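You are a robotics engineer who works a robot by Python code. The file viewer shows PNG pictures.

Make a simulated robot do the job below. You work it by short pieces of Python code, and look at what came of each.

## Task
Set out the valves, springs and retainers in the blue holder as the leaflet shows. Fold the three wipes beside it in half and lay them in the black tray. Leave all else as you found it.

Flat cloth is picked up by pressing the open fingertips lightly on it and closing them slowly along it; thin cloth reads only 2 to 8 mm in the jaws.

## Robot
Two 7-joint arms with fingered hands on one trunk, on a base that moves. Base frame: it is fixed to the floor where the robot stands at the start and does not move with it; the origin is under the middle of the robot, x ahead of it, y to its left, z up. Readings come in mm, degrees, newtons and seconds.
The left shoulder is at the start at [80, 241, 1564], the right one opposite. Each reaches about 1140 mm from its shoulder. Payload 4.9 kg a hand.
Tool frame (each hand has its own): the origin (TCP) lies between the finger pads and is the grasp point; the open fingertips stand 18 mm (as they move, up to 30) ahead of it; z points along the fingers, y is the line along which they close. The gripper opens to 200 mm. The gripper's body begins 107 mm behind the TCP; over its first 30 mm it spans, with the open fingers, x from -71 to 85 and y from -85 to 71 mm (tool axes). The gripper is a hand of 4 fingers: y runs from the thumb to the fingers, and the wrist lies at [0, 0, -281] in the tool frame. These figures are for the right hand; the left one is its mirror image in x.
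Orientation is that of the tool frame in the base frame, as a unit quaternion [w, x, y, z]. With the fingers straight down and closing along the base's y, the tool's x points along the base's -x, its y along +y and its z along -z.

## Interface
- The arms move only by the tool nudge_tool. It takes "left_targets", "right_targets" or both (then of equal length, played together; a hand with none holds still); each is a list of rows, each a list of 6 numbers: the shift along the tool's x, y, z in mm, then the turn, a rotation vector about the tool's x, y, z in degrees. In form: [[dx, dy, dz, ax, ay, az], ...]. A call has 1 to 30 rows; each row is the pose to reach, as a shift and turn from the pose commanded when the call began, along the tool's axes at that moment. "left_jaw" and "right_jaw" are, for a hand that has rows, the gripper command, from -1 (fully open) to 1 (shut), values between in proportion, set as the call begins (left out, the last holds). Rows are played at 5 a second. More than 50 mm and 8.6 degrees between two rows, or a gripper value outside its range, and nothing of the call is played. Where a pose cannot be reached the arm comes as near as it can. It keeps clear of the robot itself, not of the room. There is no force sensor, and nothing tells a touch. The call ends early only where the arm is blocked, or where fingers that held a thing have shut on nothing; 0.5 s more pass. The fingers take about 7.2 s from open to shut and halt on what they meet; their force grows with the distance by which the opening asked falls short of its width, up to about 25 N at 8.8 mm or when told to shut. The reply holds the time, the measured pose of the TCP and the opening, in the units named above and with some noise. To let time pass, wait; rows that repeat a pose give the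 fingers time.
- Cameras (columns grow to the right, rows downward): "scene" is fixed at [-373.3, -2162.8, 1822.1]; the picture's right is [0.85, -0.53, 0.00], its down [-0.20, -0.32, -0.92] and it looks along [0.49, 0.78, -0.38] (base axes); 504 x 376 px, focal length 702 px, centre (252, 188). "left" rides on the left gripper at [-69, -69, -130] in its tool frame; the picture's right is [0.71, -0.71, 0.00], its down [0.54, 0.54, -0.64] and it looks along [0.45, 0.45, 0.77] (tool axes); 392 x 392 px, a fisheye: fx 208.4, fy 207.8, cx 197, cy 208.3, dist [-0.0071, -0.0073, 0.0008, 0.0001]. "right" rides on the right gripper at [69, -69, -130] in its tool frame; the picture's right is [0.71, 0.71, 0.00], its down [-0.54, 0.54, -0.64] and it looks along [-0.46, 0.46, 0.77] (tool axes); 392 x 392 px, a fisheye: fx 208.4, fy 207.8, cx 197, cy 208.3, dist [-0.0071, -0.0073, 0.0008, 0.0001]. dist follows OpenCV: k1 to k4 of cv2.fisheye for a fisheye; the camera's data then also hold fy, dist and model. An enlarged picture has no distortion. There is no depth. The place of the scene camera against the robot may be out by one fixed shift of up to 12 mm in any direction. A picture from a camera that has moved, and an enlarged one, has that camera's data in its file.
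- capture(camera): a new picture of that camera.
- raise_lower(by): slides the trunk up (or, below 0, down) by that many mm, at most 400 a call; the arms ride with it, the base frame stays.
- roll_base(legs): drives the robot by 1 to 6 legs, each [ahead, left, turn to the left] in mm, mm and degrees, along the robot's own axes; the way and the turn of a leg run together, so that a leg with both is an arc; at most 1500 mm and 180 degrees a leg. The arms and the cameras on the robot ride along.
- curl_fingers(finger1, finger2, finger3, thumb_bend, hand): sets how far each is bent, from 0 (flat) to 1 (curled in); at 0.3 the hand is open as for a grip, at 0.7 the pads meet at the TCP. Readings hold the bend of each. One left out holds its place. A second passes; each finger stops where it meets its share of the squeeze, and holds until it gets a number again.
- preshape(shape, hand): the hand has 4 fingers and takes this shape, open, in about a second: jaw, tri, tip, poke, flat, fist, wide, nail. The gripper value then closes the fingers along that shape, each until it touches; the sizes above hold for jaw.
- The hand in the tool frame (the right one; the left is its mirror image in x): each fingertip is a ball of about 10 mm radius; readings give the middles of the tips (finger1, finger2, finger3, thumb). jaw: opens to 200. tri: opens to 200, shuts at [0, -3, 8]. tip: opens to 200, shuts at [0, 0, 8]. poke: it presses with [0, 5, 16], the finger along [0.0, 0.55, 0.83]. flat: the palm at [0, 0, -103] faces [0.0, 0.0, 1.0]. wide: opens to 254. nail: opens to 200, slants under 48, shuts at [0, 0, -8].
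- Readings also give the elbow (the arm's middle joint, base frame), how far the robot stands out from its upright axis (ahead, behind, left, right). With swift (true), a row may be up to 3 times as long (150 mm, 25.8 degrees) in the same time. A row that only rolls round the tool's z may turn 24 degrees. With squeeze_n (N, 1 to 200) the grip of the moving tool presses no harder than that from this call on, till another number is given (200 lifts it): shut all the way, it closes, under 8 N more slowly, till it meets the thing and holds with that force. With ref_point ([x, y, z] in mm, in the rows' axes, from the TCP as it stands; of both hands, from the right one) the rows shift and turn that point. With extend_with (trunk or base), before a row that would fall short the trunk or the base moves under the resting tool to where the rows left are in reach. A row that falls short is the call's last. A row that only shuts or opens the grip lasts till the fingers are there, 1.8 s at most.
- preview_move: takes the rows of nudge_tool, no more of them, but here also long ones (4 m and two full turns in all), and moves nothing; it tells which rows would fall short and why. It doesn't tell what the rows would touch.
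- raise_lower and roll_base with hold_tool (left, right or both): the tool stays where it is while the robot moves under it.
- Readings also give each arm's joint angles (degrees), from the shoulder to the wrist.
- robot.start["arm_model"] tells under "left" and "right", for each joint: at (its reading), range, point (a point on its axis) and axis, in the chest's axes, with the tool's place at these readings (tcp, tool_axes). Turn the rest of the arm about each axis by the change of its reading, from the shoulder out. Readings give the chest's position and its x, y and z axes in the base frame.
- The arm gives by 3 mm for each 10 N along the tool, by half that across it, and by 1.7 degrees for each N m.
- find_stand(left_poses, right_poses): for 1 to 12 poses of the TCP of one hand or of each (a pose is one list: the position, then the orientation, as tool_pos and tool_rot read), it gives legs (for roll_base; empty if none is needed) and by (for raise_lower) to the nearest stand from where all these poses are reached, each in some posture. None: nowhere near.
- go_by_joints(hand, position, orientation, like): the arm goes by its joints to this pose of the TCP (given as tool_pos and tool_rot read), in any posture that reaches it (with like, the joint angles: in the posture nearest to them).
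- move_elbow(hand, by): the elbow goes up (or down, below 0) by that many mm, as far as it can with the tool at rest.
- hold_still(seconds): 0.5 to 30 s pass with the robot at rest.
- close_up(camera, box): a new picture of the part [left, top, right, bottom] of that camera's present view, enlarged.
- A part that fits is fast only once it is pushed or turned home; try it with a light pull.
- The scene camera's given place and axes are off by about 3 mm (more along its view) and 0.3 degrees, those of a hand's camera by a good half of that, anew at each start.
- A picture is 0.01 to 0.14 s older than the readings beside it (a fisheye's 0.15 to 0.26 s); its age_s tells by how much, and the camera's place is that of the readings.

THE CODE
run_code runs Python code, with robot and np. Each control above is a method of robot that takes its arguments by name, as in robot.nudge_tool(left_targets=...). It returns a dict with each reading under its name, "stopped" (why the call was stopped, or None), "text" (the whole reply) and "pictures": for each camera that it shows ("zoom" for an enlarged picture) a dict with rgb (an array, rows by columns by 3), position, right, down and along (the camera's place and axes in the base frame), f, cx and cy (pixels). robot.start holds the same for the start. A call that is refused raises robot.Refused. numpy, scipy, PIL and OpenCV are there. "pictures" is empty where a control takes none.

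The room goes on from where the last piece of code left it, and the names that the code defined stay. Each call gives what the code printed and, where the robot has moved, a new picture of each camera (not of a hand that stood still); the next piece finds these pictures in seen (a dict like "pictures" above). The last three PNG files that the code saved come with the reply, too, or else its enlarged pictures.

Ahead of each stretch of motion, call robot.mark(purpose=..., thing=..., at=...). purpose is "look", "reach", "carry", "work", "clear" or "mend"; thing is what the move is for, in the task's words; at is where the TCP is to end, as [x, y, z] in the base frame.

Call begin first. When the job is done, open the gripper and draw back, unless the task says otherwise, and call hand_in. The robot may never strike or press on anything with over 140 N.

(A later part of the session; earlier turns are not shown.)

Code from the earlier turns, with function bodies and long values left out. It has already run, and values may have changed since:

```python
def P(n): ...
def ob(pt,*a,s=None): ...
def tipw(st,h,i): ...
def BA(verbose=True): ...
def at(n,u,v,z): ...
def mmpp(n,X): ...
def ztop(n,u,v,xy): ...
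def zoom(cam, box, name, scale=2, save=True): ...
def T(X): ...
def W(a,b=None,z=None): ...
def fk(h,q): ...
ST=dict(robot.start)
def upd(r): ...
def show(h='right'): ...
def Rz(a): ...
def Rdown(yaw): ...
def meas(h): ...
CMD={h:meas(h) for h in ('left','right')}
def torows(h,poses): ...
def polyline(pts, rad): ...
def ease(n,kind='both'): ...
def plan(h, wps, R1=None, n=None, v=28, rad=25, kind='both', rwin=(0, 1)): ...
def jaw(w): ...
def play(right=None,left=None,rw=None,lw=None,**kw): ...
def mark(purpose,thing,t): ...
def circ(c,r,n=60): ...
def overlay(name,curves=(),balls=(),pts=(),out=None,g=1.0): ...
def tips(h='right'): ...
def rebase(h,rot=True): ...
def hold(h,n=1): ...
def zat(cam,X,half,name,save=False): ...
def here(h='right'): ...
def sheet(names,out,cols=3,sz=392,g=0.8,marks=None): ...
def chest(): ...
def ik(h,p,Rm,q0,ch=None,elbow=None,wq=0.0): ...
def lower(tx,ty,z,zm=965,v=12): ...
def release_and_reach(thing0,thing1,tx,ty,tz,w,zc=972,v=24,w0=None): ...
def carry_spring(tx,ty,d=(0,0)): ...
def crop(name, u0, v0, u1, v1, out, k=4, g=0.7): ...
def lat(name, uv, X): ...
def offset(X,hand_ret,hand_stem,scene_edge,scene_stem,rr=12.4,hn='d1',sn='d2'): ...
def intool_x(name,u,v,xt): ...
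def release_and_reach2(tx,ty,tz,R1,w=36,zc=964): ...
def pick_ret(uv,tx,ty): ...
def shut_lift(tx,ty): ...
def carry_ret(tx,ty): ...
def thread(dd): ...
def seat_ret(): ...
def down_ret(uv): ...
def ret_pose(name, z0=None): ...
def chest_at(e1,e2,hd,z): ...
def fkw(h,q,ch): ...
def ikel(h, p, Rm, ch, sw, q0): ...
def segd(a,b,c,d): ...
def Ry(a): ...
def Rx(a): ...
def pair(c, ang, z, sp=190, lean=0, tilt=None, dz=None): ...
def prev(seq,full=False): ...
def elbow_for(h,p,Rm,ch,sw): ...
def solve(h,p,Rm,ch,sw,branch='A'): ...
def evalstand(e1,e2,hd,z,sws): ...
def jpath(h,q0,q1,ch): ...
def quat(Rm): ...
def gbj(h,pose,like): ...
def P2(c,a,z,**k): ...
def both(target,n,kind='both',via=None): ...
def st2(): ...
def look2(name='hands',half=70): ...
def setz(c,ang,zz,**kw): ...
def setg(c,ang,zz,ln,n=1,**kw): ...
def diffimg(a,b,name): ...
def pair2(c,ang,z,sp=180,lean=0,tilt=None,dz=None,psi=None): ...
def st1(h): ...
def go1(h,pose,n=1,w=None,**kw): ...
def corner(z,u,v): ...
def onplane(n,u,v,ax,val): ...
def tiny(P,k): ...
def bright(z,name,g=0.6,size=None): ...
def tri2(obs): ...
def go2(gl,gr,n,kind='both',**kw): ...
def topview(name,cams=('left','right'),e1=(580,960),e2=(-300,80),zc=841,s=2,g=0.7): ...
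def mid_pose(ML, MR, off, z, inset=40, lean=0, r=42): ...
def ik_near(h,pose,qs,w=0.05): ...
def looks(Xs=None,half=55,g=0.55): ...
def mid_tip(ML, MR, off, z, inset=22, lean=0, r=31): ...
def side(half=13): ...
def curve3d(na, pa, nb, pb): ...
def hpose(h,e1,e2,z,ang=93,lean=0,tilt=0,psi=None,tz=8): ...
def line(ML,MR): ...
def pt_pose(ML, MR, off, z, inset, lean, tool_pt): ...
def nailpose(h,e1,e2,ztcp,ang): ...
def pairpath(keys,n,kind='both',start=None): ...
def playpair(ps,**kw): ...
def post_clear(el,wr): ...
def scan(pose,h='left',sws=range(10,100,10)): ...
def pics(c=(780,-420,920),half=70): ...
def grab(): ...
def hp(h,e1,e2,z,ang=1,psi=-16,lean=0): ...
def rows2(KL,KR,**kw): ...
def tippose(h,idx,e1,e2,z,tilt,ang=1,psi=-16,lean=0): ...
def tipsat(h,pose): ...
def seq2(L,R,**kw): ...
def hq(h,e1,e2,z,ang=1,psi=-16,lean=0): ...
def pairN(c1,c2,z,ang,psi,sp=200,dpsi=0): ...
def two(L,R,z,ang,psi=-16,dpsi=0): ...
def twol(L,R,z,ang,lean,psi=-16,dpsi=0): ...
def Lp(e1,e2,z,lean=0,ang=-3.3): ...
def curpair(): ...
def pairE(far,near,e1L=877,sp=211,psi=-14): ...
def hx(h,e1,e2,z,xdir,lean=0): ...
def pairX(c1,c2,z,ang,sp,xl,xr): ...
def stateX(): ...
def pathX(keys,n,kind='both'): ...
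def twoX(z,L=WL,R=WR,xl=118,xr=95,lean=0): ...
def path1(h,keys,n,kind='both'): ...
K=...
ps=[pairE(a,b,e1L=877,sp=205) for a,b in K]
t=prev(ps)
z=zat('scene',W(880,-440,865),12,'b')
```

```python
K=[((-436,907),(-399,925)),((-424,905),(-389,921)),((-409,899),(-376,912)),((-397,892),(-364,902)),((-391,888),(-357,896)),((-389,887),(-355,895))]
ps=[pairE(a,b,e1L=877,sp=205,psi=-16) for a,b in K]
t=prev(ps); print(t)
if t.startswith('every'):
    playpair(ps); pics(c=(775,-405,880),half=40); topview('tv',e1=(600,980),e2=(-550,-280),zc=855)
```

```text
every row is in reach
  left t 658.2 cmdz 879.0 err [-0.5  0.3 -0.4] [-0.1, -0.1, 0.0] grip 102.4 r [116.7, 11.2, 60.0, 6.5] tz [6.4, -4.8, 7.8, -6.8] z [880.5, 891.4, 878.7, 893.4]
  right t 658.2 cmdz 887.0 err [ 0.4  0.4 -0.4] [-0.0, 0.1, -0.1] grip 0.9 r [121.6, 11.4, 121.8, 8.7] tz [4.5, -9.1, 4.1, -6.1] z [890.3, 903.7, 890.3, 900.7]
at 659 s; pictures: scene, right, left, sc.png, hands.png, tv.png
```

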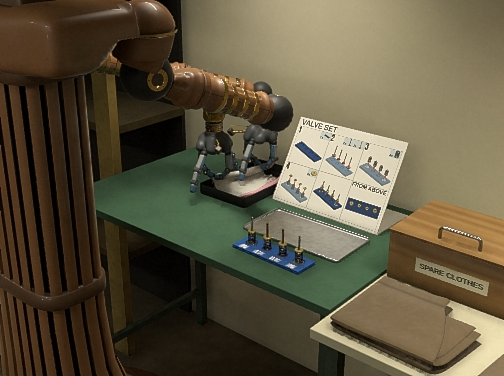

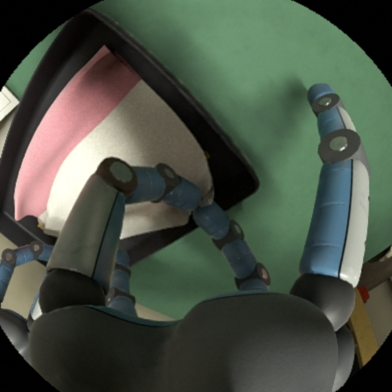

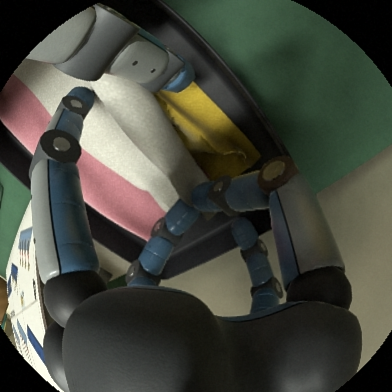

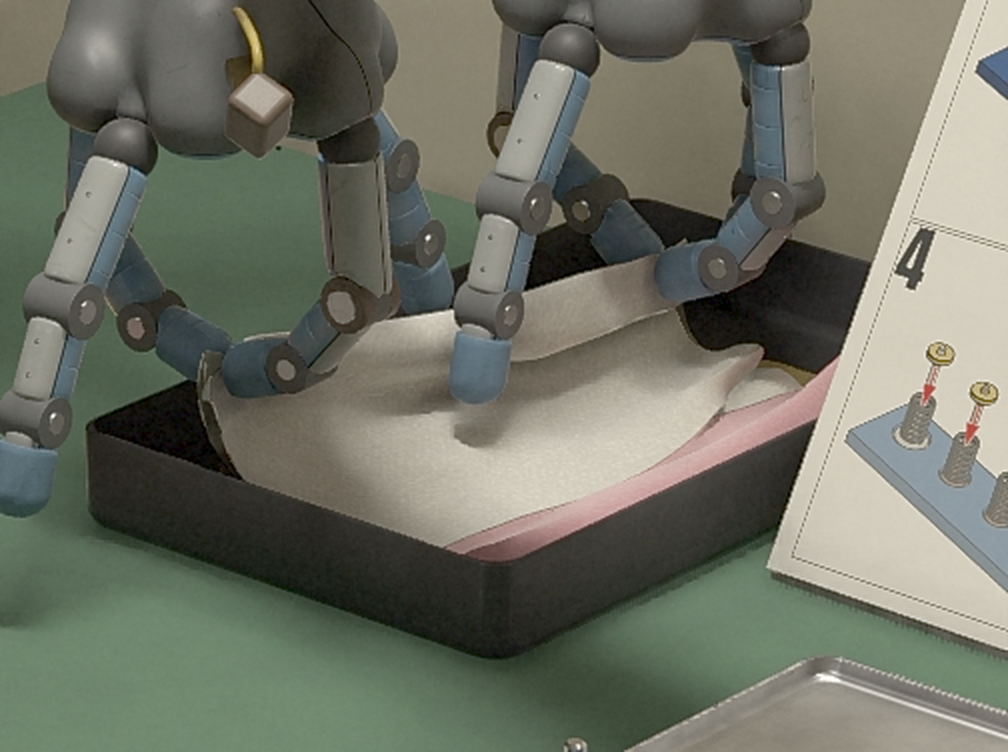

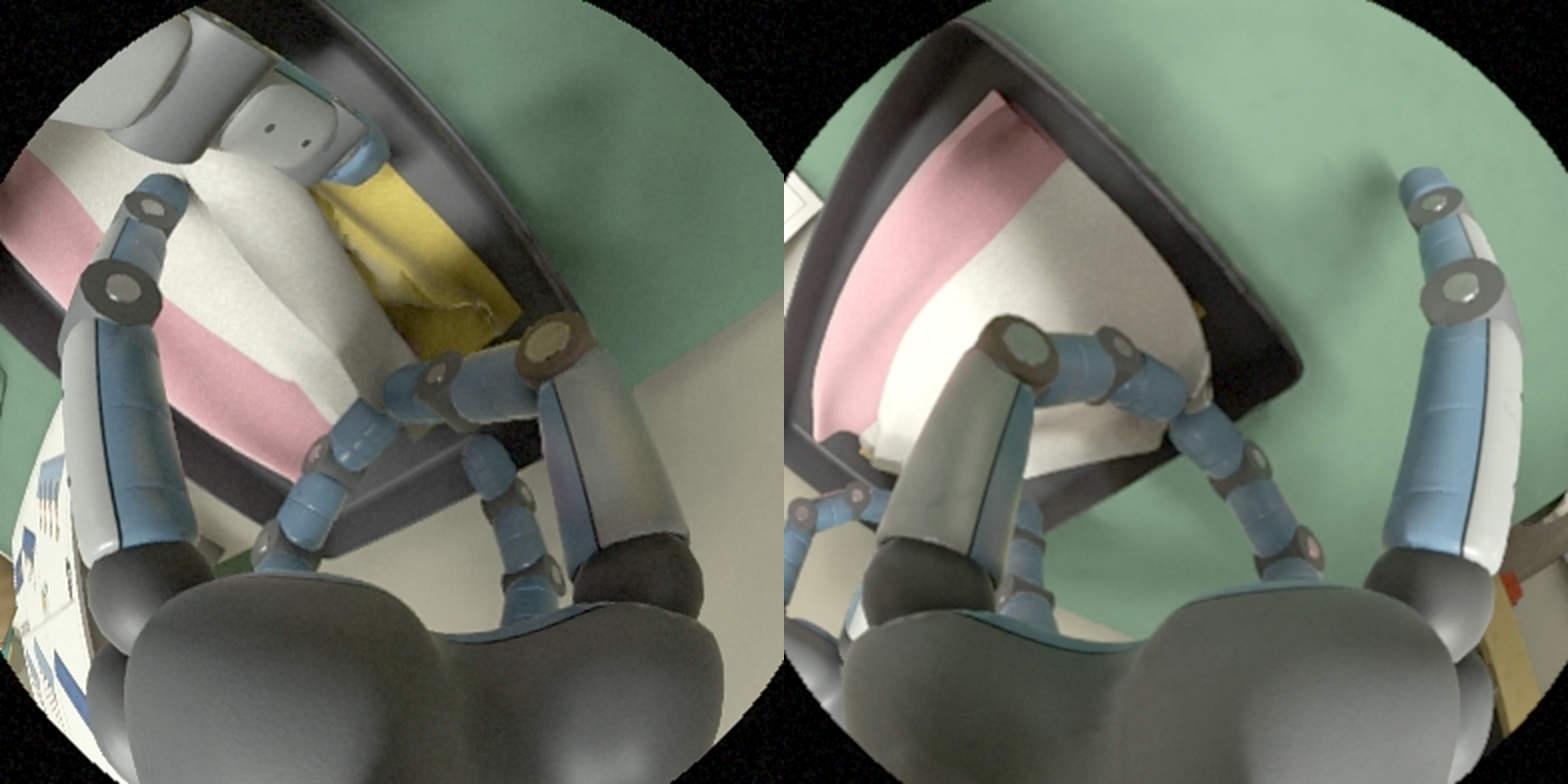

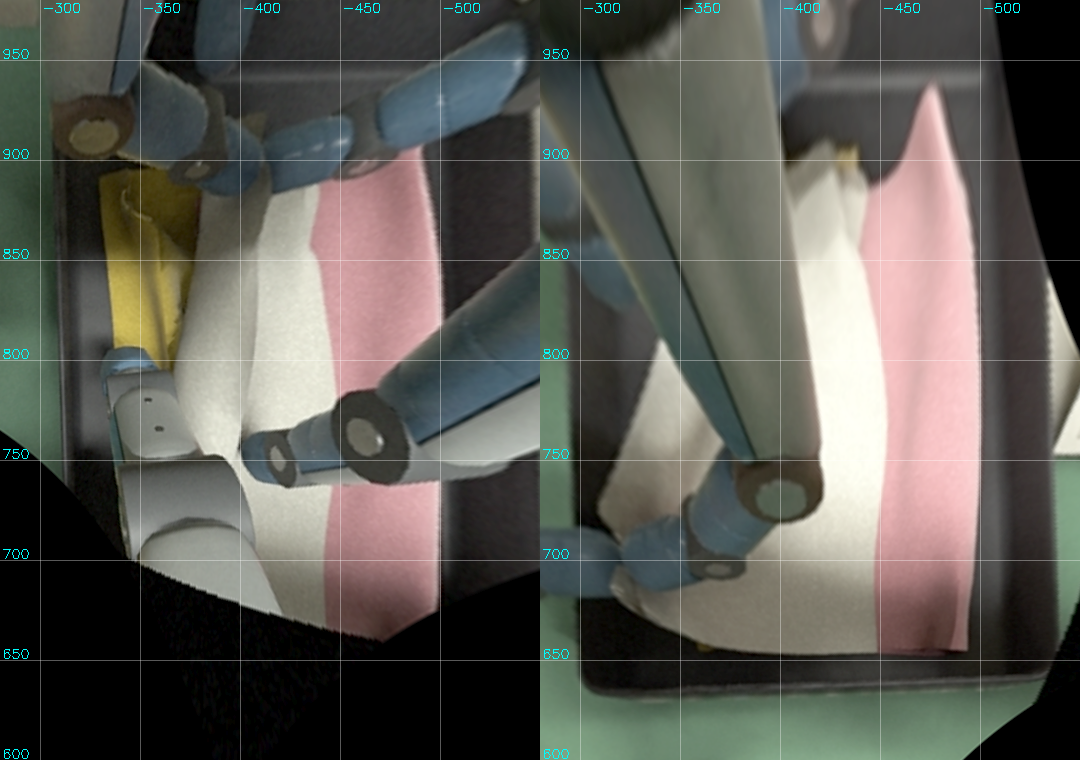

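```python
mark('clear','white wipe',(772,-385,965))
r=upd(robot.curl_fingers(finger2=0.65,thumb_bend=0.6,hand='left')); st1('left')
r=go1('right',CMD['right'],w=30); print(r['stopped']); st1('right')
gl=hq('left',866,-385,965,-4,-16); gr=hq('right',652,-375,965,-4,-16)
pl=plan('left',[T(CMD['left'][0]+[0,0,25]),T(gl[0])],gl[1],n=6); pr=plan('right',[T(CMD['right'][0]+[0,0,25]),T(gr[0])],gr[1],n=6)
seq2(pl,pr)
pics(c=(780,-410,860),half=34); topview('tv',e1=(600,980),e2=(-550,-280),zc=858)
```

```text
left t 659.9 cmdz 879.0 err [-0.4  0.3 -0.2] [-0.1, -0.1, 0.0] grip 106.1 r [116.7, 14.8, 60.0, 32.9] tz [6.4, 2.1, 7.8, 7.8] z [880.7, 884.7, 878.9, 878.9]
None
  right t 661.0 cmdz 887.0 err [ 0.1  0.7 -0.3] [-0.0, 0.1, -0.1] grip 29.2 r [145.9, 25.1, 143.3, 25.3] tz [-12.7, -8.3, -10.4, -7.4] z [907.7, 903.0, 904.8, 902.1]
  left t 662.8 cmdz 957.0 err [-0.2  0.4  0. ] [0.1, -0.2, 0.1] grip 106.3 r [116.7, 21.2, 60.0, 34.4] tz [6.4, 8.2, 7.8, 7.7] z [959.1, 956.8, 957.0, 957.3]
  right t 662.8 cmdz 957.0 err [ 0.1  0.3 -0.4] [0.1, -0.2, 0.1] grip 29.2 r [145.9, 25.1, 143.3, 25.3] tz [-12.7, -8.3, -10.4, -7.4] z [976.7, 972.9, 975.6, 972.0]
at 663 s; pictures: scene, right, left, sc.png, hands.png, tv.png
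```

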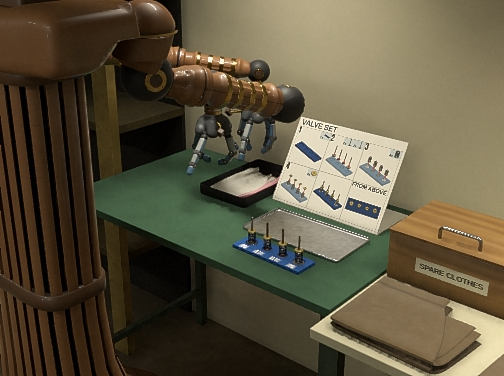

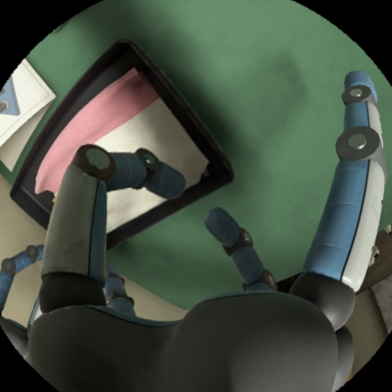

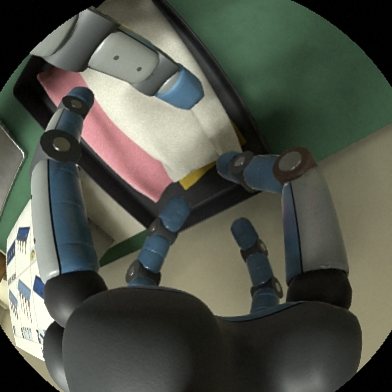

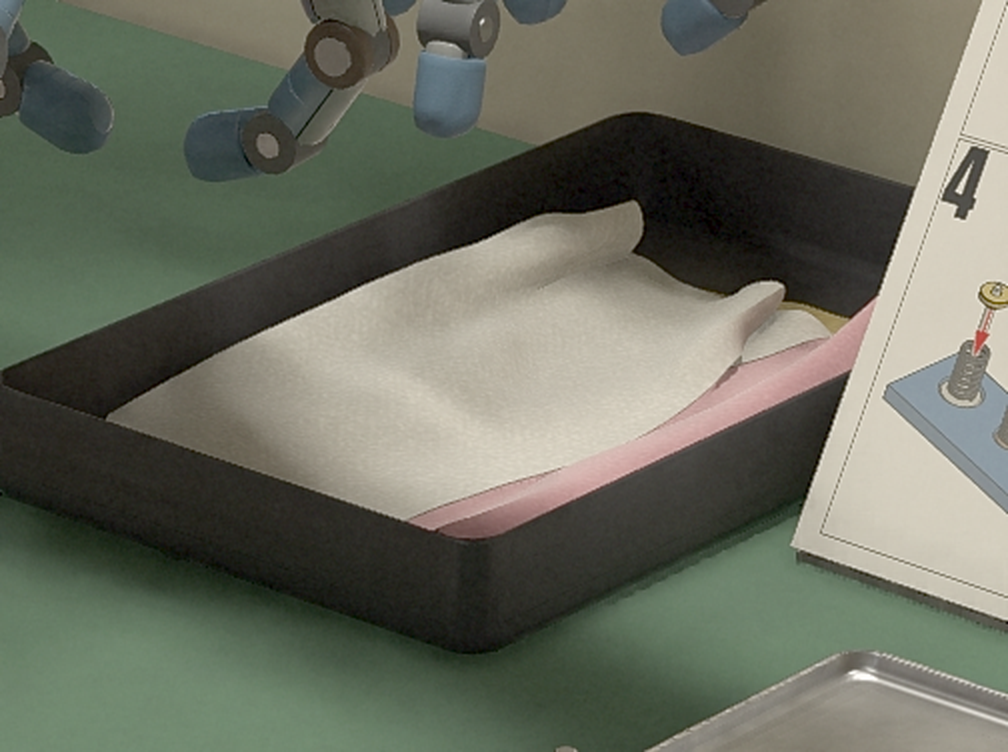

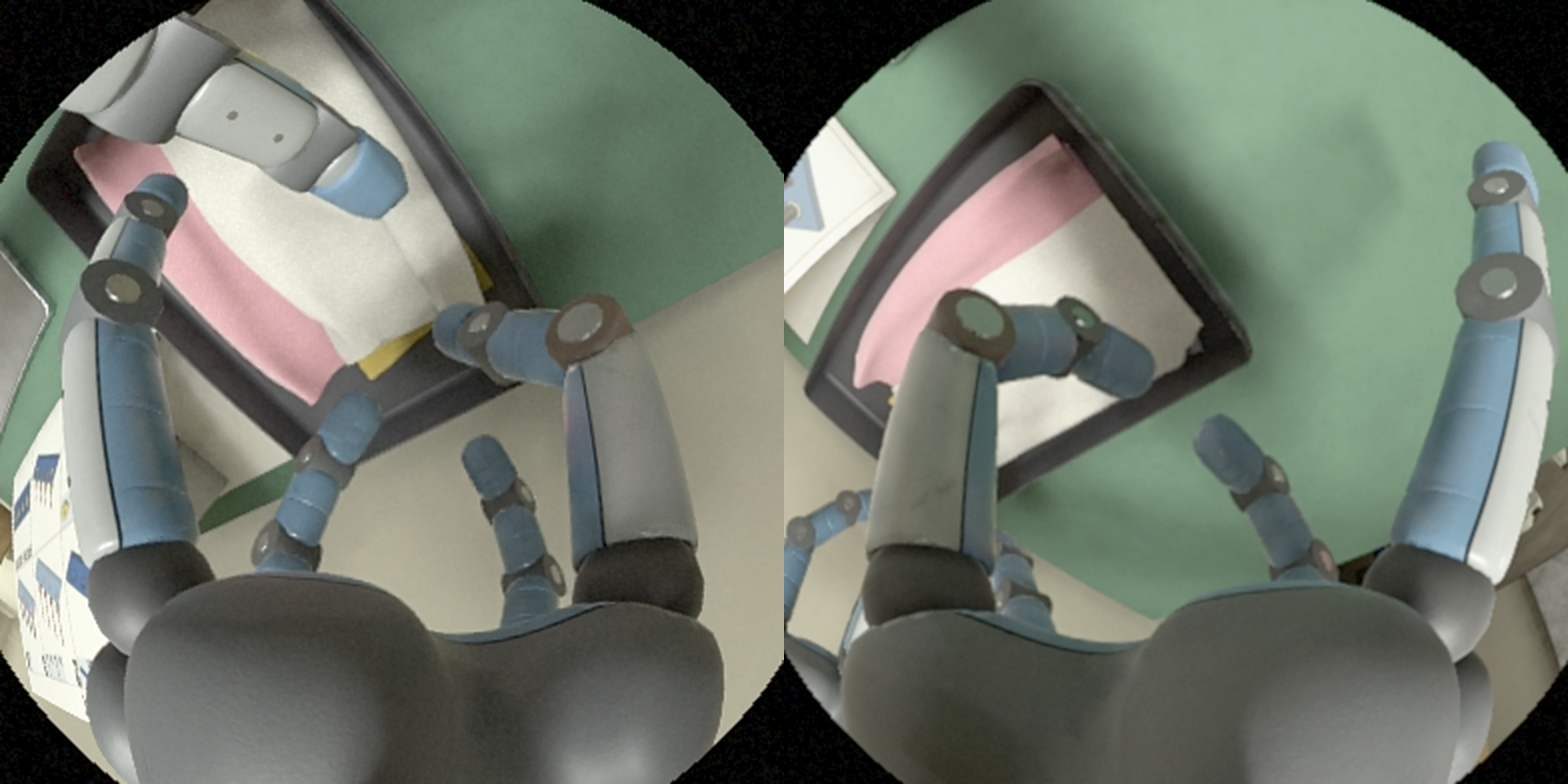

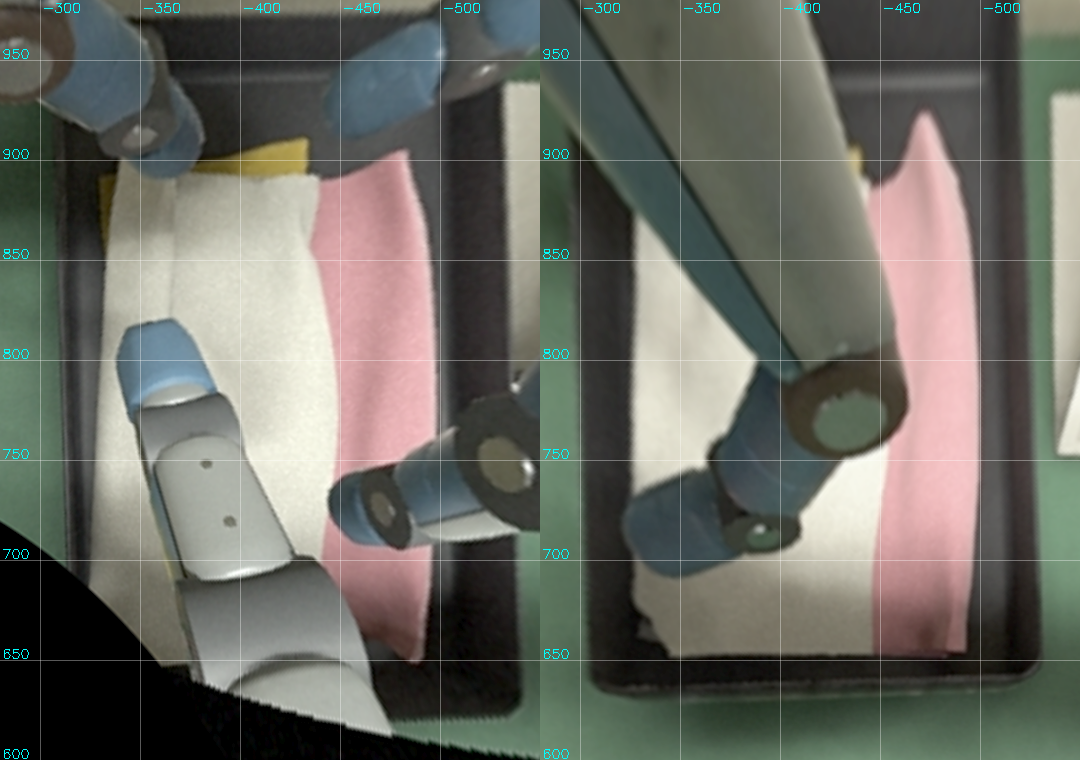

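```python
z=zat('scene',W(870,-400,860),16,'b'); bright(z,'b',0.7)
z=zat('left',W(875,-410,858),50,'c'); bright(z,'c',0.9)
z=zat('right',W(670,-410,858),55,'d'); bright(z,'d',0.7)
```

```text
at 663 s; pictures: b.png, c.png, d.png
```

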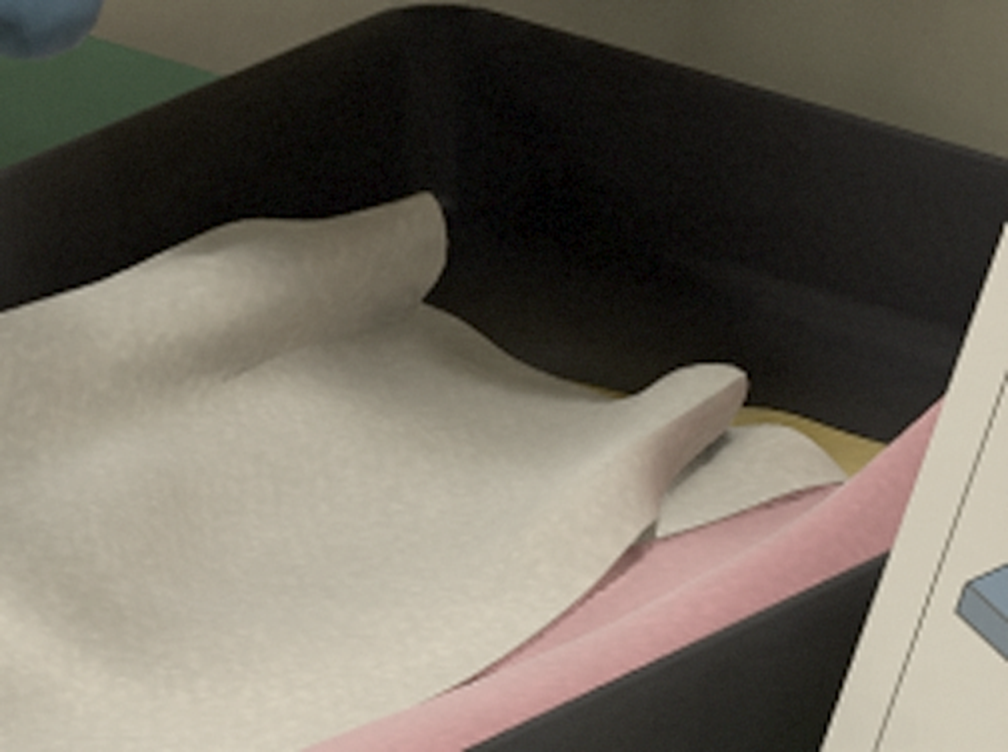

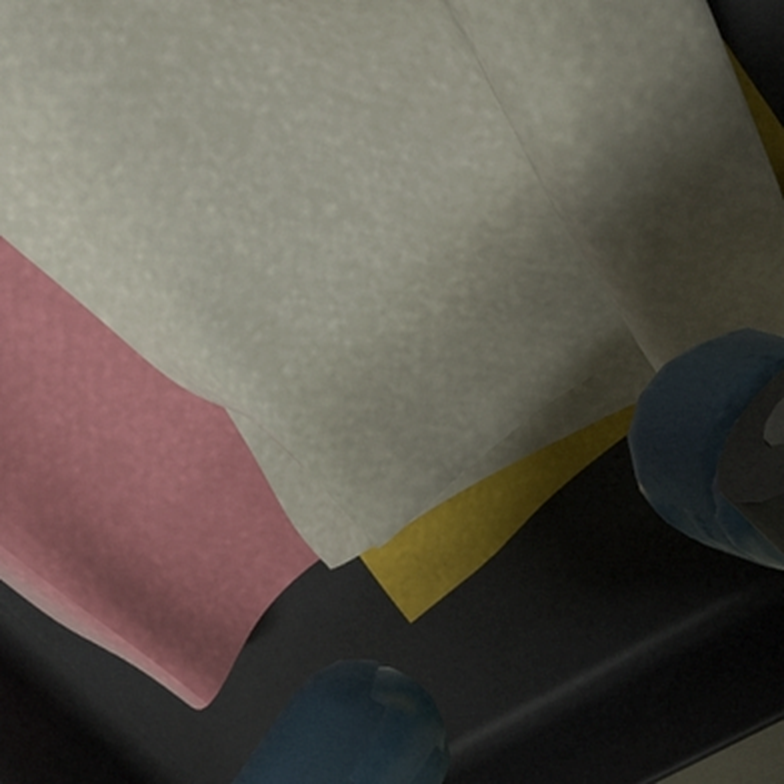

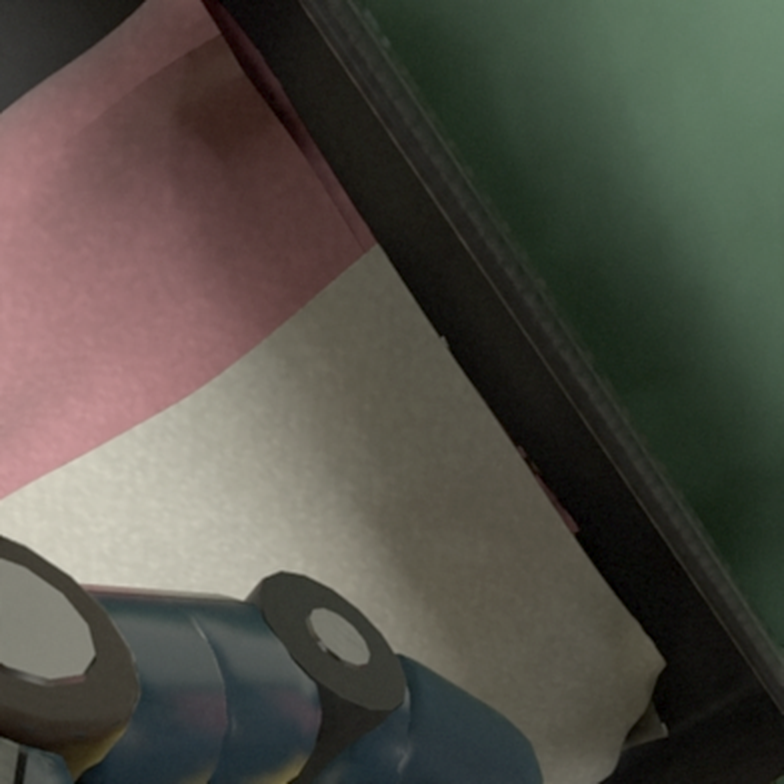

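```python
import inspect
print({k:ST[k] for k in ['left_elbow','right_elbow','left_joint angles','right_joint angles','left_bend','right_bend','left_fingertips','right_fingertips','left_grip_width','right_grip_width','robot x, y, heading']})
print(T(np.array(ST['left_elbow'])),T(np.array(ST['right_elbow'])))
from PIL import Image
r=robot.capture(camera='scene'); im=r['pictures']['scene']['rgb']
im0=robot.start['pictures']['scene']['rgb']
Image.fromarray(np.vstack([im0,im])).resize((1008,1504),Image.LANCZOS).save('cmp.png')
print('start tools',T(np.array(robot.start['left_tool_pos'])),T(np.array(robot.start['right_tool_pos'])))
```

```text
{'left_elbow': [560.0, 33.0, 1319.0], 'right_elbow': [724.0, -600.0, 1274.0], 'left_joint angles': [15.5, 78.4, -93.5, 60.7, 81.4, -81.3, -32.0], 'right_joint angles': [18.4, 72.5, -94.2, 97.4, 71.6, -88.1, -21.8], 'left_bend': [0.26, 0.65, 0.5, 0.6], 'right_bend': [0.0, 0.7, 0.0, 0.59], 'left_fingertips': [[-116.7, -0.2, 6.4], [0.5, 21.2, 8.2], [60.0, 0.1, 7.8], [0.8, -34.4, 7.7]], 'right_fingertips': [[145.9, 0.7, -12.7], [0.3, 25.1, -8.3], [-143.3, -0.5, -10.4], [-0.3, -25.3, -7.4]], 'left_grip_width': 106.3, 'right_grip_width': 29.2, 'robot x, y, heading': [154.0, -410.3, 16.0]}
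[ 547.9 -120.2 1319. ] [ 534. -774. 1274.]
start tools [ 467.7 -169.3  986.4] [ 220.  -607.   965.5]
at 663 s; pictures: cmp.png
```

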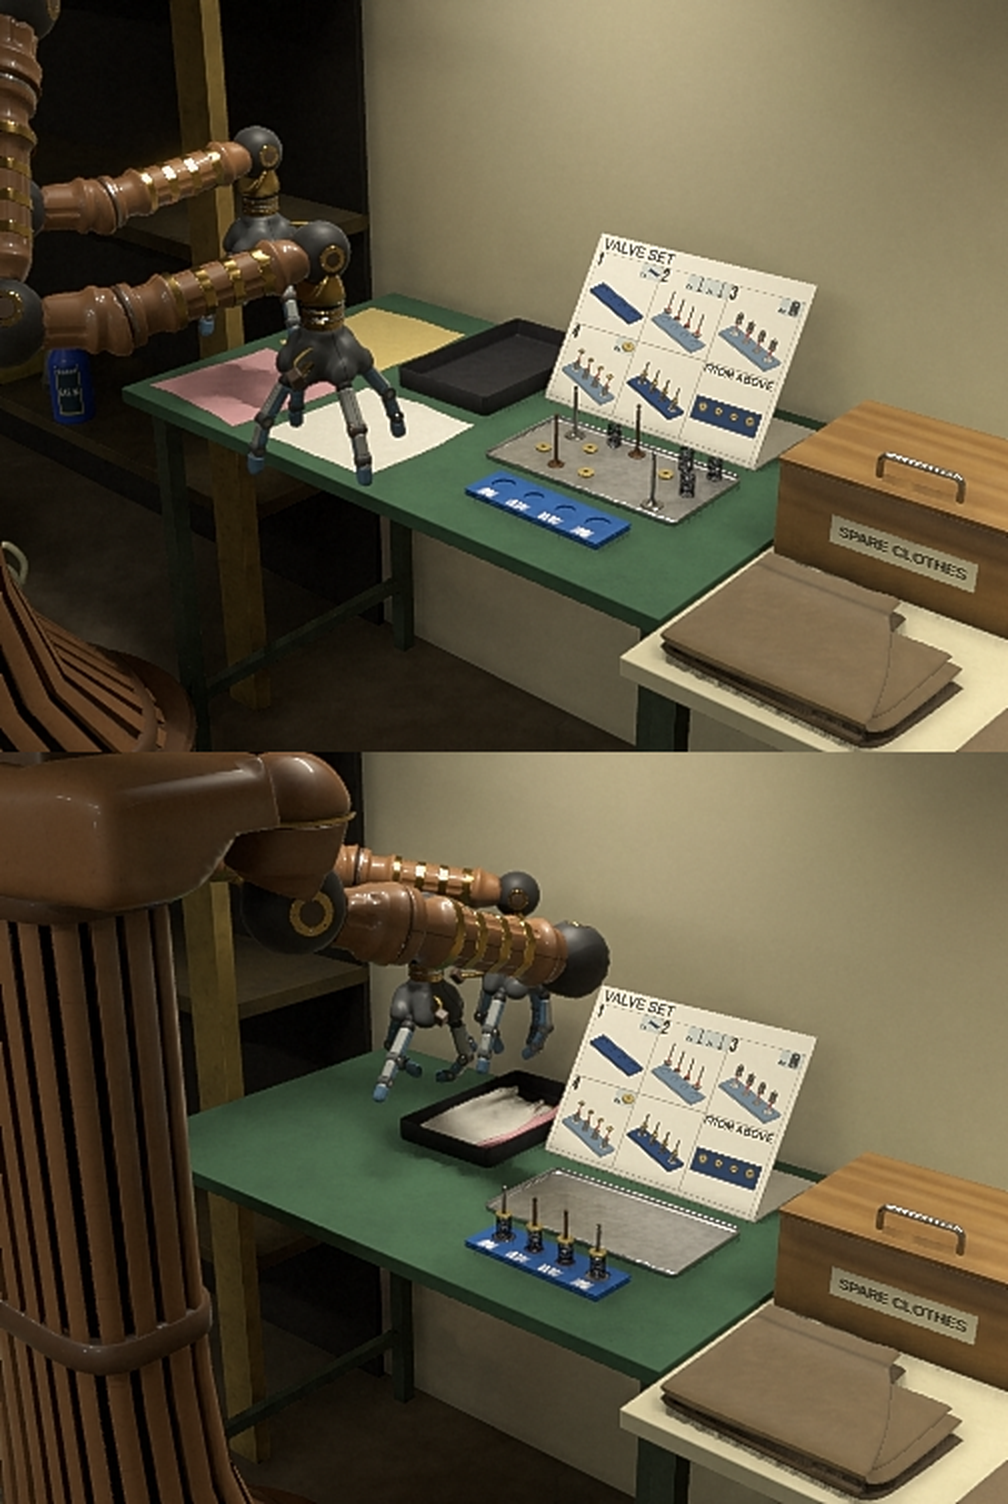

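```python
ch=chest()
Lp=path1('left',[(800,-355,1000,12),(700,-310,1035,12),(620,-290,1050,12)],14)
Rp=path1('right',[(590,-440,1010,22),(500,-530,1060,36),(440,-590,1080,45)],14)
print(prev([{'left':a,'right':b} for a,b in zip(Lp,Rp)]))
for a,b in list(zip(Lp,Rp))[::2]+[(Lp[-1],Rp[-1])]:
    print(T(a[0]),T(b[0]),'d',round(float(np.linalg.norm(a[0]-b[0]))))
    print('   ',scan(a,sws=range(20,90,15)))
print(scan(CMD['left'],sws=range(20,100,10)))
```

```text
every row is in reach
[ 863.2 -383.7  966.7] [ 649.6 -377.6  967. ] d 214
    L=783 20:j6=103,e2=-224,z=1158,cl=294 | 35:j6=100,e2=-185,z=1180,cl=253 | 50:j6=95,e2=-152,z=1211,cl=218 | 65:j6=90,e2=-130,z=1250,cl=194 | 80:j6=84,e2=-118,z=1295,cl=182
[ 841.4 -373.8  979.4] [ 630.5 -397.8  981.8] d 212
    L=757 20:j6=107,e2=-210,z=1141,cl=283 | 35:j6=103,e2=-165,z=1166,cl=235 | 50:j6=98,e2=-128,z=1201,cl=196 | 65:j6=92,e2=-102,z=1246,cl=167 | 80:j6=85,e2=-89,z=1297,cl=153
[ 801.2 -355.5  999.5] [ 595.4 -434.5 1006.5] d 221
    L=711 20:j6=113,e2=-188,z=1116,cl=268 | 35:j6=109,e2=-134,z=1145,cl=211 | 50:j6=103,e2=-90,z=1187,cl=163 | 65:j6=96,e2=-59,z=1240,cl=128 | 80:j6=87,e2=-43,z=1300,cl=109
[ 749.6 -330.5 1020. ] [ 549.9 -480.4 1034.7] d 250
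    L=652 20:j6=121,e2=-163,z=1091,cl=255 | 35:j6=115,e2=-100,z=1124,cl=191 | 50:j6=108,e2=-49,z=1173,cl=137 | 65:j6=99,e2=-12,z=1235,cl=96 | 80:j6=90,e2=7,z=1304,cl=71
[ 695.7 -308.6 1036. ] [ 503.1 -527.  1058.7] d 292
    L=593 20:j6=127,e2=-142,z=1069,cl=249 | 35:j6=121,e2=-72,z=1107,cl=183 | 50:j6=112,e2=-15,z=1161,cl=128 | 65:j6=102,e2=26,z=1229,cl=89 | 80:j6=92,e2=48,z=1306,cl=65
[ 649.8 -296.1 1045.5] [ 464.6 -565.4 1073. ] d 328
    L=545 20:j6=131,e2=-129,z=1054,cl=250 | 35:j6=124,e2=-54,z=1094,cl=184 | 50:j6=115,e2=8,z=1152,cl=132 | 65:j6=104,e2=52,z=1225,cl=95 | 80:j6=93,e2=75,z=1307,cl=71
[ 623.5 -290.6 1049.5] [ 442.8 -587.2 1079.3] d 348
    L=518 20:j6=133,e2=-122,z=1046,cl=253 | 35:j6=126,e2=-45,z=1087,cl=188 | 50:j6=116,e2=18,z=1147,cl=136 | 65:j6=105,e2=64,z=1222,cl=100 | 80:j6=93,e2=88,z=1307,cl=77
[ 620. -290. 1050.] [ 440. -590. 1080.] d 351
    L=514 20:j6=134,e2=-122,z=1045,cl=254 | 35:j6=126,e2=-44,z=1086,cl=189 | 50:j6=116,e2=20,z=1147,cl=137 | 65:j6=105,e2=65,z=1222,cl=101 | 80:j6=93,e2=89,z=1307,cl=78
L=786 20:j6=102,e2=-226,z=1161,cl=296 | 30:j6=100,e2=-200,z=1174,cl=268 | 40:j6=98,e2=-176,z=1191,cl=243 | 50:j6=95,e2=-156,z=1213,cl=222 | 60:j6=91,e2=-140,z=1237,cl=205 | 70:j6=87,e2=-129,z=1265,cl=193 | 80:j6=83,e2=-122,z=1294,cl=186 | 90:j6=79,e2=-121,z=1325,cl=185
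at 663 s; pictures: scene
```

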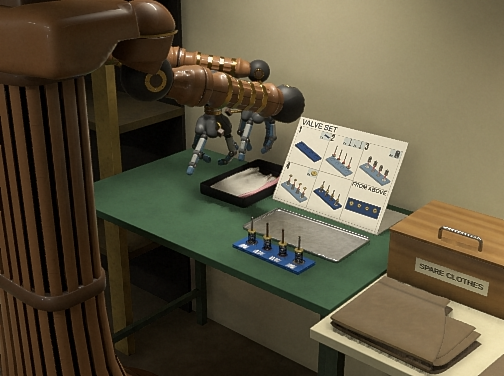

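```python
Lp=path1('left',[(830,-385,1000,12),(770,-390,1050,12),(700,-400,1090,12)],16)
Rp=path1('right',[(570,-405,1010,14),(480,-510,1075,28),(420,-640,1120,45)],16)
print(prev([{'left':a,'right':b} for a,b in zip(Lp,Rp)]))
def fing(pose,tips):
    p,Rm=pose; out=[]
    for t in tips:
        t=np.array(t,float); u=t[:2]/np.hypot(*t[:2]); base=np.r_[u*55,-110]; mid=np.r_[u*max(np.hypot(*t[:2])*0.8+15,70),-50]
        for a,b in ((base,mid),(mid,t)):
            for s in np.linspace(0,1,8): out.append(p+Rm@(a+(b-a)*s))
    return np.array(out)
openL=[[-146,0,-10],[0,110,8],[146,0,-10],[0,-110,8]]; openR=[[146,0,-10],[0,110,8],[-146,0,-10],[0,-110,8]]
from scipy.spatial.distance import cdist
for i,(a,b) in enumerate([(CMD['left'],CMD['right'])]+list(zip(Lp,Rp))):
    print(i,T(a[0]),T(b[0]),'tucked',round(cdist(fing(a,ST['left_fingertips']),fing(b,openR)).min()),'open',round(cdist(fing(a,openL),fing(b,openR)).min()),scan(a,sws=(75,90)))
```

```text
right hand would fall short: row 13, 14, 15, 16 (row 13: joint 4 at its end (1 is at the shoulder); short by 7.0 mm and 1.0 degrees; the last pose is in reach with the trunk moved by -150.0 mm; with extend_with the robot looks for a place from which the rows are in reach)
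0 [ 866. -385.  965.] [ 652. -375.  965.] tucked 54 open 55 L=786 75:j6=85,e2=-125,z=1280,cl=189 | 90:j6=79,e2=-121,z=1325,cl=185
1 [ 864.6 -385.   966.4] [ 648.3 -375.7  966.9] tucked 54 open 55 L=785 75:j6=86,e2=-123,z=1280,cl=187 | 90:j6=79,e2=-120,z=1325,cl=184
2 [ 860.4 -385.   970.7] [ 637.4 -378.1  972.5] tucked 53 open 53 L=780 75:j6=86,e2=-118,z=1281,cl=182 | 90:j6=80,e2=-115,z=1328,cl=179
3 [ 853.6 -385.   977.6] [ 620.2 -382.9  981.5] tucked 52 open 52 L=772 75:j6=87,e2=-111,z=1282,cl=175 | 90:j6=80,e2=-107,z=1331,cl=171
4 [ 844.2 -385.   986.7] [ 598.3 -390.9  993.3] tucked 47 open 48 L=761 75:j6=88,e2=-102,z=1284,cl=166 | 90:j6=81,e2=-98,z=1336,cl=162
5 [ 832.7 -385.   997.6] [ 574.3 -402.5 1007.3] tucked 41 open 41 L=748 75:j6=89,e2=-91,z=1287,cl=156 | 90:j6=81,e2=-87,z=1341,cl=151
6 [ 819.2 -385.3 1009.7] [ 550.2 -419.4 1023. ] tucked 34 open 31 L=734 75:j6=90,e2=-80,z=1290,cl=145 | 90:j6=82,e2=-75,z=1348,cl=139
7 [ 804.5 -386.3 1022.9] [ 526.4 -443.7 1040. ] tucked 33 open 19 L=718 75:j6=92,e2=-70,z=1293,cl=135 | 90:j6=83,e2=-65,z=1354,cl=129
8 [ 788.8 -387.9 1036. ] [ 504.  -473.1 1056.8] tucked 41 open 14 L=701 75:j6=93,e2=-61,z=1297,cl=126 | 90:j6=84,e2=-55,z=1361,cl=119
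9 [ 772.6 -389.7 1048.2] [ 484.  -503.6 1072. ] tucked 55 open 29 L=685 75:j6=94,e2=-53,z=1300,cl=118 | 90:j6=85,e2=-47,z=1368,cl=111
10 [ 756.4 -391.5 1059. ] [ 466.6 -532.7 1084.9] tucked 71 open 47 L=669 75:j6=95,e2=-46,z=1303,cl=111 | 90:j6=85,e2=-39,z=1373,cl=103
11 [ 741.1 -393.6 1068.4] [ 451.7 -561.1 1096. ] tucked 86 open 65 L=654 75:j6=96,e2=-40,z=1306,cl=106 | 90:j6=86,e2=-33,z=1378,cl=97
12 [ 727.4 -395.6 1076.2] [ 439.7 -587.  1104.9] tucked 101 open 81 L=641 75:j6=97,e2=-35,z=1308,cl=102 | 90:j6=87,e2=-28,z=1382,cl=93
13 [ 715.9 -397.4 1082.3] [ 430.8 -609.1 1111.7] tucked 114 open 95 L=630 75:j6=98,e2=-32,z=1309,cl=99 | 90:j6=87,e2=-24,z=1386,cl=89
14 [ 707.2 -398.8 1086.6] [ 424.7 -625.9 1116.4] tucked 124 open 106 L=622 75:j6=98,e2=-30,z=1311,cl=97 | 90:j6=87,e2=-22,z=1388,cl=87
15 [ 701.8 -399.7 1089.2] [ 421.1 -636.4 1119.1] tucked 131 open 113 L=617 75:j6=98,e2=-29,z=1311,cl=96 | 90:j6=87,e2=-21,z=1389,cl=86
16 [ 700. -400. 1090.] [ 420. -640. 1120.] tucked 133 open 115 L=616 75:j6=98,e2=-28,z=1312,cl=95 | 90:j6=88,e2=-20,z=1390,cl=86
at 663 s; pictures: scene
```

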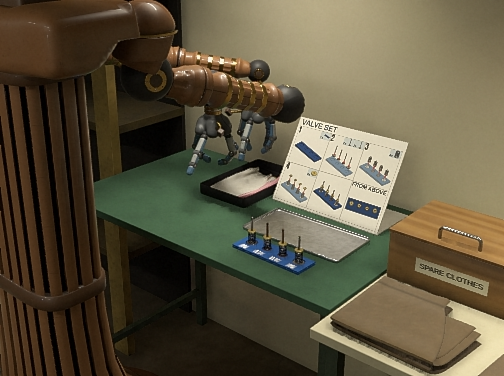

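```python
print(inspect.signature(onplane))
p=robot.start['pictures']['scene']
def rayp(u,v,z=None,e2=None):
    d=np.array(p['along'])+np.array(p['right'])*(u-p['cx'])/p['f']+np.array(p['down'])*(v-p['cy'])/p['f']; o=np.array(p['position'])
    a=np.array(T(o)); b=np.array(T(o+d*1000))-a
    s=(z-a[2])/b[2] if z is not None else (e2-a[1])/b[1]
    return (a+s*b).round()
bl=rayp(272,199,z=841); print('leaflet bottom left',bl,'top left',rayp(302,117,e2=bl[1]))
Rp=path1('right',[(560,-405,1005,14),(495,-520,1055,26),(470,-640,1080,38)],15)
Lp=[CMD['left']]*2+path1('left',[(835,-385,1000,12),(785,-388,1040,12),(730,-395,1070,12)],14)
Rp=Rp+[Rp[-1]]
print(prev([{'left':a,'right':b} for a,b in zip(Lp,Rp)]))
for i,(a,b) in enumerate(zip(Lp,Rp)):
    print(i,T(a[0]),T(b[0]),'tucked',round(cdist(fing(a,ST['left_fingertips']),fing(b,openR)).min()),'open',round(cdist(fing(a,openL),fing(b,openR)).min()),scan(a,sws=(75,90)))
```

```text
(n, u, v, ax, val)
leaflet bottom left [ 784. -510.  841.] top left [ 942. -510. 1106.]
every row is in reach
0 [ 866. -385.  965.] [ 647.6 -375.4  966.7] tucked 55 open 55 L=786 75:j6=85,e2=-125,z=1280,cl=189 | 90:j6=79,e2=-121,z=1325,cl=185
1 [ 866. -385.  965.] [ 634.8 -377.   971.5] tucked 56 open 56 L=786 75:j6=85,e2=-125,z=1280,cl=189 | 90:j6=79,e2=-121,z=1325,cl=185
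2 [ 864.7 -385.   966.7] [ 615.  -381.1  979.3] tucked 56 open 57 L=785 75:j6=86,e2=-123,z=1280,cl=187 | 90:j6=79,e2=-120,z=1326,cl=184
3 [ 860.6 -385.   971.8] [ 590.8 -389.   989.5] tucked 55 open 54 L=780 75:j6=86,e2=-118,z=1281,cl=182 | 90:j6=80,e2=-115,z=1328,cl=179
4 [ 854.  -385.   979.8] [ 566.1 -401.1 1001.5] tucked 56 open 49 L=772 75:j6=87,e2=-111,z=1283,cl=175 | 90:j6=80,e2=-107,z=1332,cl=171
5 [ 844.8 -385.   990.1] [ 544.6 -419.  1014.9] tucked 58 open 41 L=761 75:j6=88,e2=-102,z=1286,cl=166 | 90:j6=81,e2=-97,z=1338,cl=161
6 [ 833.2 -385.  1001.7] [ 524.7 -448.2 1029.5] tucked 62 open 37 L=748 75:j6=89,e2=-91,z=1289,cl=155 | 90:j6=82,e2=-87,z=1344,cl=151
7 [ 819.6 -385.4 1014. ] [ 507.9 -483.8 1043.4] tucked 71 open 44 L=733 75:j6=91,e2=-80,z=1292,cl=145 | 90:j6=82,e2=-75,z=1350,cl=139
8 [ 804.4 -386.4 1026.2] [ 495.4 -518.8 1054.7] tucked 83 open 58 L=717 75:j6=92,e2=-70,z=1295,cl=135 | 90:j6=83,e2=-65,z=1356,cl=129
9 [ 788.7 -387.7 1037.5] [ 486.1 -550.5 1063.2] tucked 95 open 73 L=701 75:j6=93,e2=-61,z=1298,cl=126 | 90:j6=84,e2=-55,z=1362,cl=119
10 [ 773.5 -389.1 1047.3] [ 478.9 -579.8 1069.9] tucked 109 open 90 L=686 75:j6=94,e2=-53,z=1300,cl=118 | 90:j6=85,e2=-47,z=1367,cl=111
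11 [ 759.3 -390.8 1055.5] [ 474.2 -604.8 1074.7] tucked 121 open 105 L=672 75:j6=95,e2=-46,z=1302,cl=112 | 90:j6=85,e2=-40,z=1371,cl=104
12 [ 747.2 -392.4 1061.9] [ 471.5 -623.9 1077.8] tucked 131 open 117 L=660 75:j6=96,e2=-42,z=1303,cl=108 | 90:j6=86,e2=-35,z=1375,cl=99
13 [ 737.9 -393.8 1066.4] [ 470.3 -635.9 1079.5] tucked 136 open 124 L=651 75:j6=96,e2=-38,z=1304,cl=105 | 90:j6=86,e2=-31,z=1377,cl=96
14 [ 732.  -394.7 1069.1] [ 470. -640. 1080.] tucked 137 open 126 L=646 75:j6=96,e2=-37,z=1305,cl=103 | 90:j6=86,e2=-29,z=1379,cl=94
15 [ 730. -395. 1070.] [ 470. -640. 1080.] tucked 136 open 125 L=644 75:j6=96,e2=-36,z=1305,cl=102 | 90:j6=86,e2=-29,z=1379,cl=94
at 663 s; pictures: scene
```

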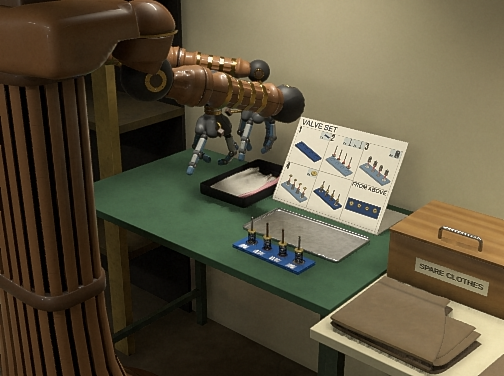

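```python
mark('clear','wipes in the black tray',(730,-395,1070))
r=seq2(Lp[:9],Rp[:9],rw=200)
if not r['stopped']:
    r=seq2(Lp[9:],Rp[9:],lw=200,rw=200)
print(T(np.array(ST['left_elbow'])),T(np.array(ST['right_elbow'])))
```

```text
left t 665.7 cmdz 1018.2 err [ 0.1 -0.3  0.5] [0.1, -0.2, 0.1] grip 106.3 r [116.7, 21.2, 60.0, 34.4] tz [6.4, 8.2, 7.8, 7.7] z [1020.8, 1018.5, 1018.7, 1019.0]
  right t 665.7 cmdz 1046.7 err [ 0.4 -0.   0.2] [-0.1, 0.1, -0.1] grip 199.6 r [145.9, 109.5, 143.3, 110.9] tz [-12.7, 9.2, -10.4, 8.1] z [1067.8, 1046.0, 1065.1, 1046.5]
  left t 668.2 cmdz 1062.0 err [-0.   0.7  0.3] [0.1, -0.2, 0.1] grip 198.6 r [146.3, 109.2, 146.1, 109.9] tz [-13.1, 8.4, -13.1, 7.7] z [1084.0, 1061.8, 1082.8, 1062.7]
  right t 668.2 cmdz 1072.0 err [-0.2 -0.5  0. ] [-0.3, -0.0, -0.1] grip 199.6 r [145.9, 109.5, 143.3, 110.9] tz [-12.7, 9.2, -10.4, 8.1] z [1092.7, 1071.3, 1090.4, 1071.4]
[ 528.1  -28.4 1364. ] [  370.6 -1043.8  1341. ]
at 668 s; pictures: scene, right, left
```

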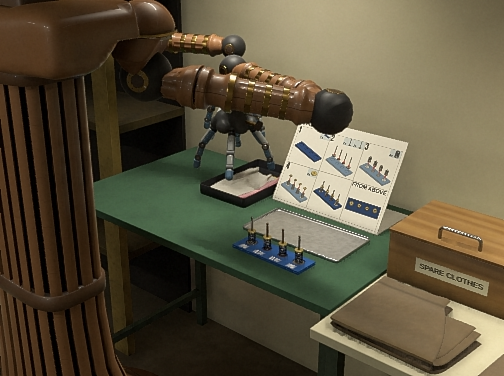

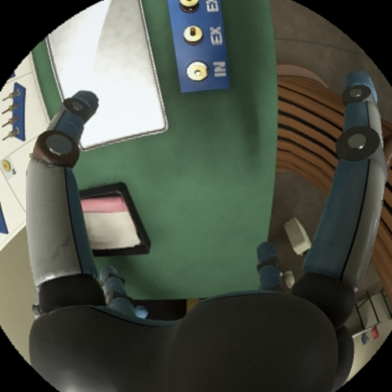

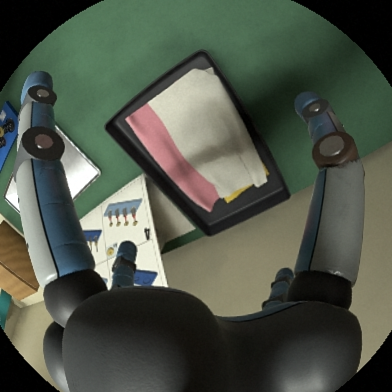

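```python
z1=robot.close_up(camera='scene',box=[228,205,322,275])['pictures']['zoom']['rgb']
z2=robot.close_up(camera='scene',box=[265,112,415,238])['pictures']['zoom']['rgb']
z3=robot.close_up(camera='left',box=[100,45,295,240])['pictures']['zoom']['rgb']
def up(z,s,g=0.7): return Image.fromarray(np.clip((z/255.)**g*255,0,255).astype(np.uint8)).resize((int(z.shape[1]*s),int(z.shape[0]*s)),Image.LANCZOS)
up(z1,2).save('f1.png'); up(z2,2,1).save('f2.png'); up(z3,2,0.8).save('f3.png')
```

```text
at 668 s; pictures: f1.png, f2.png, f3.png
```

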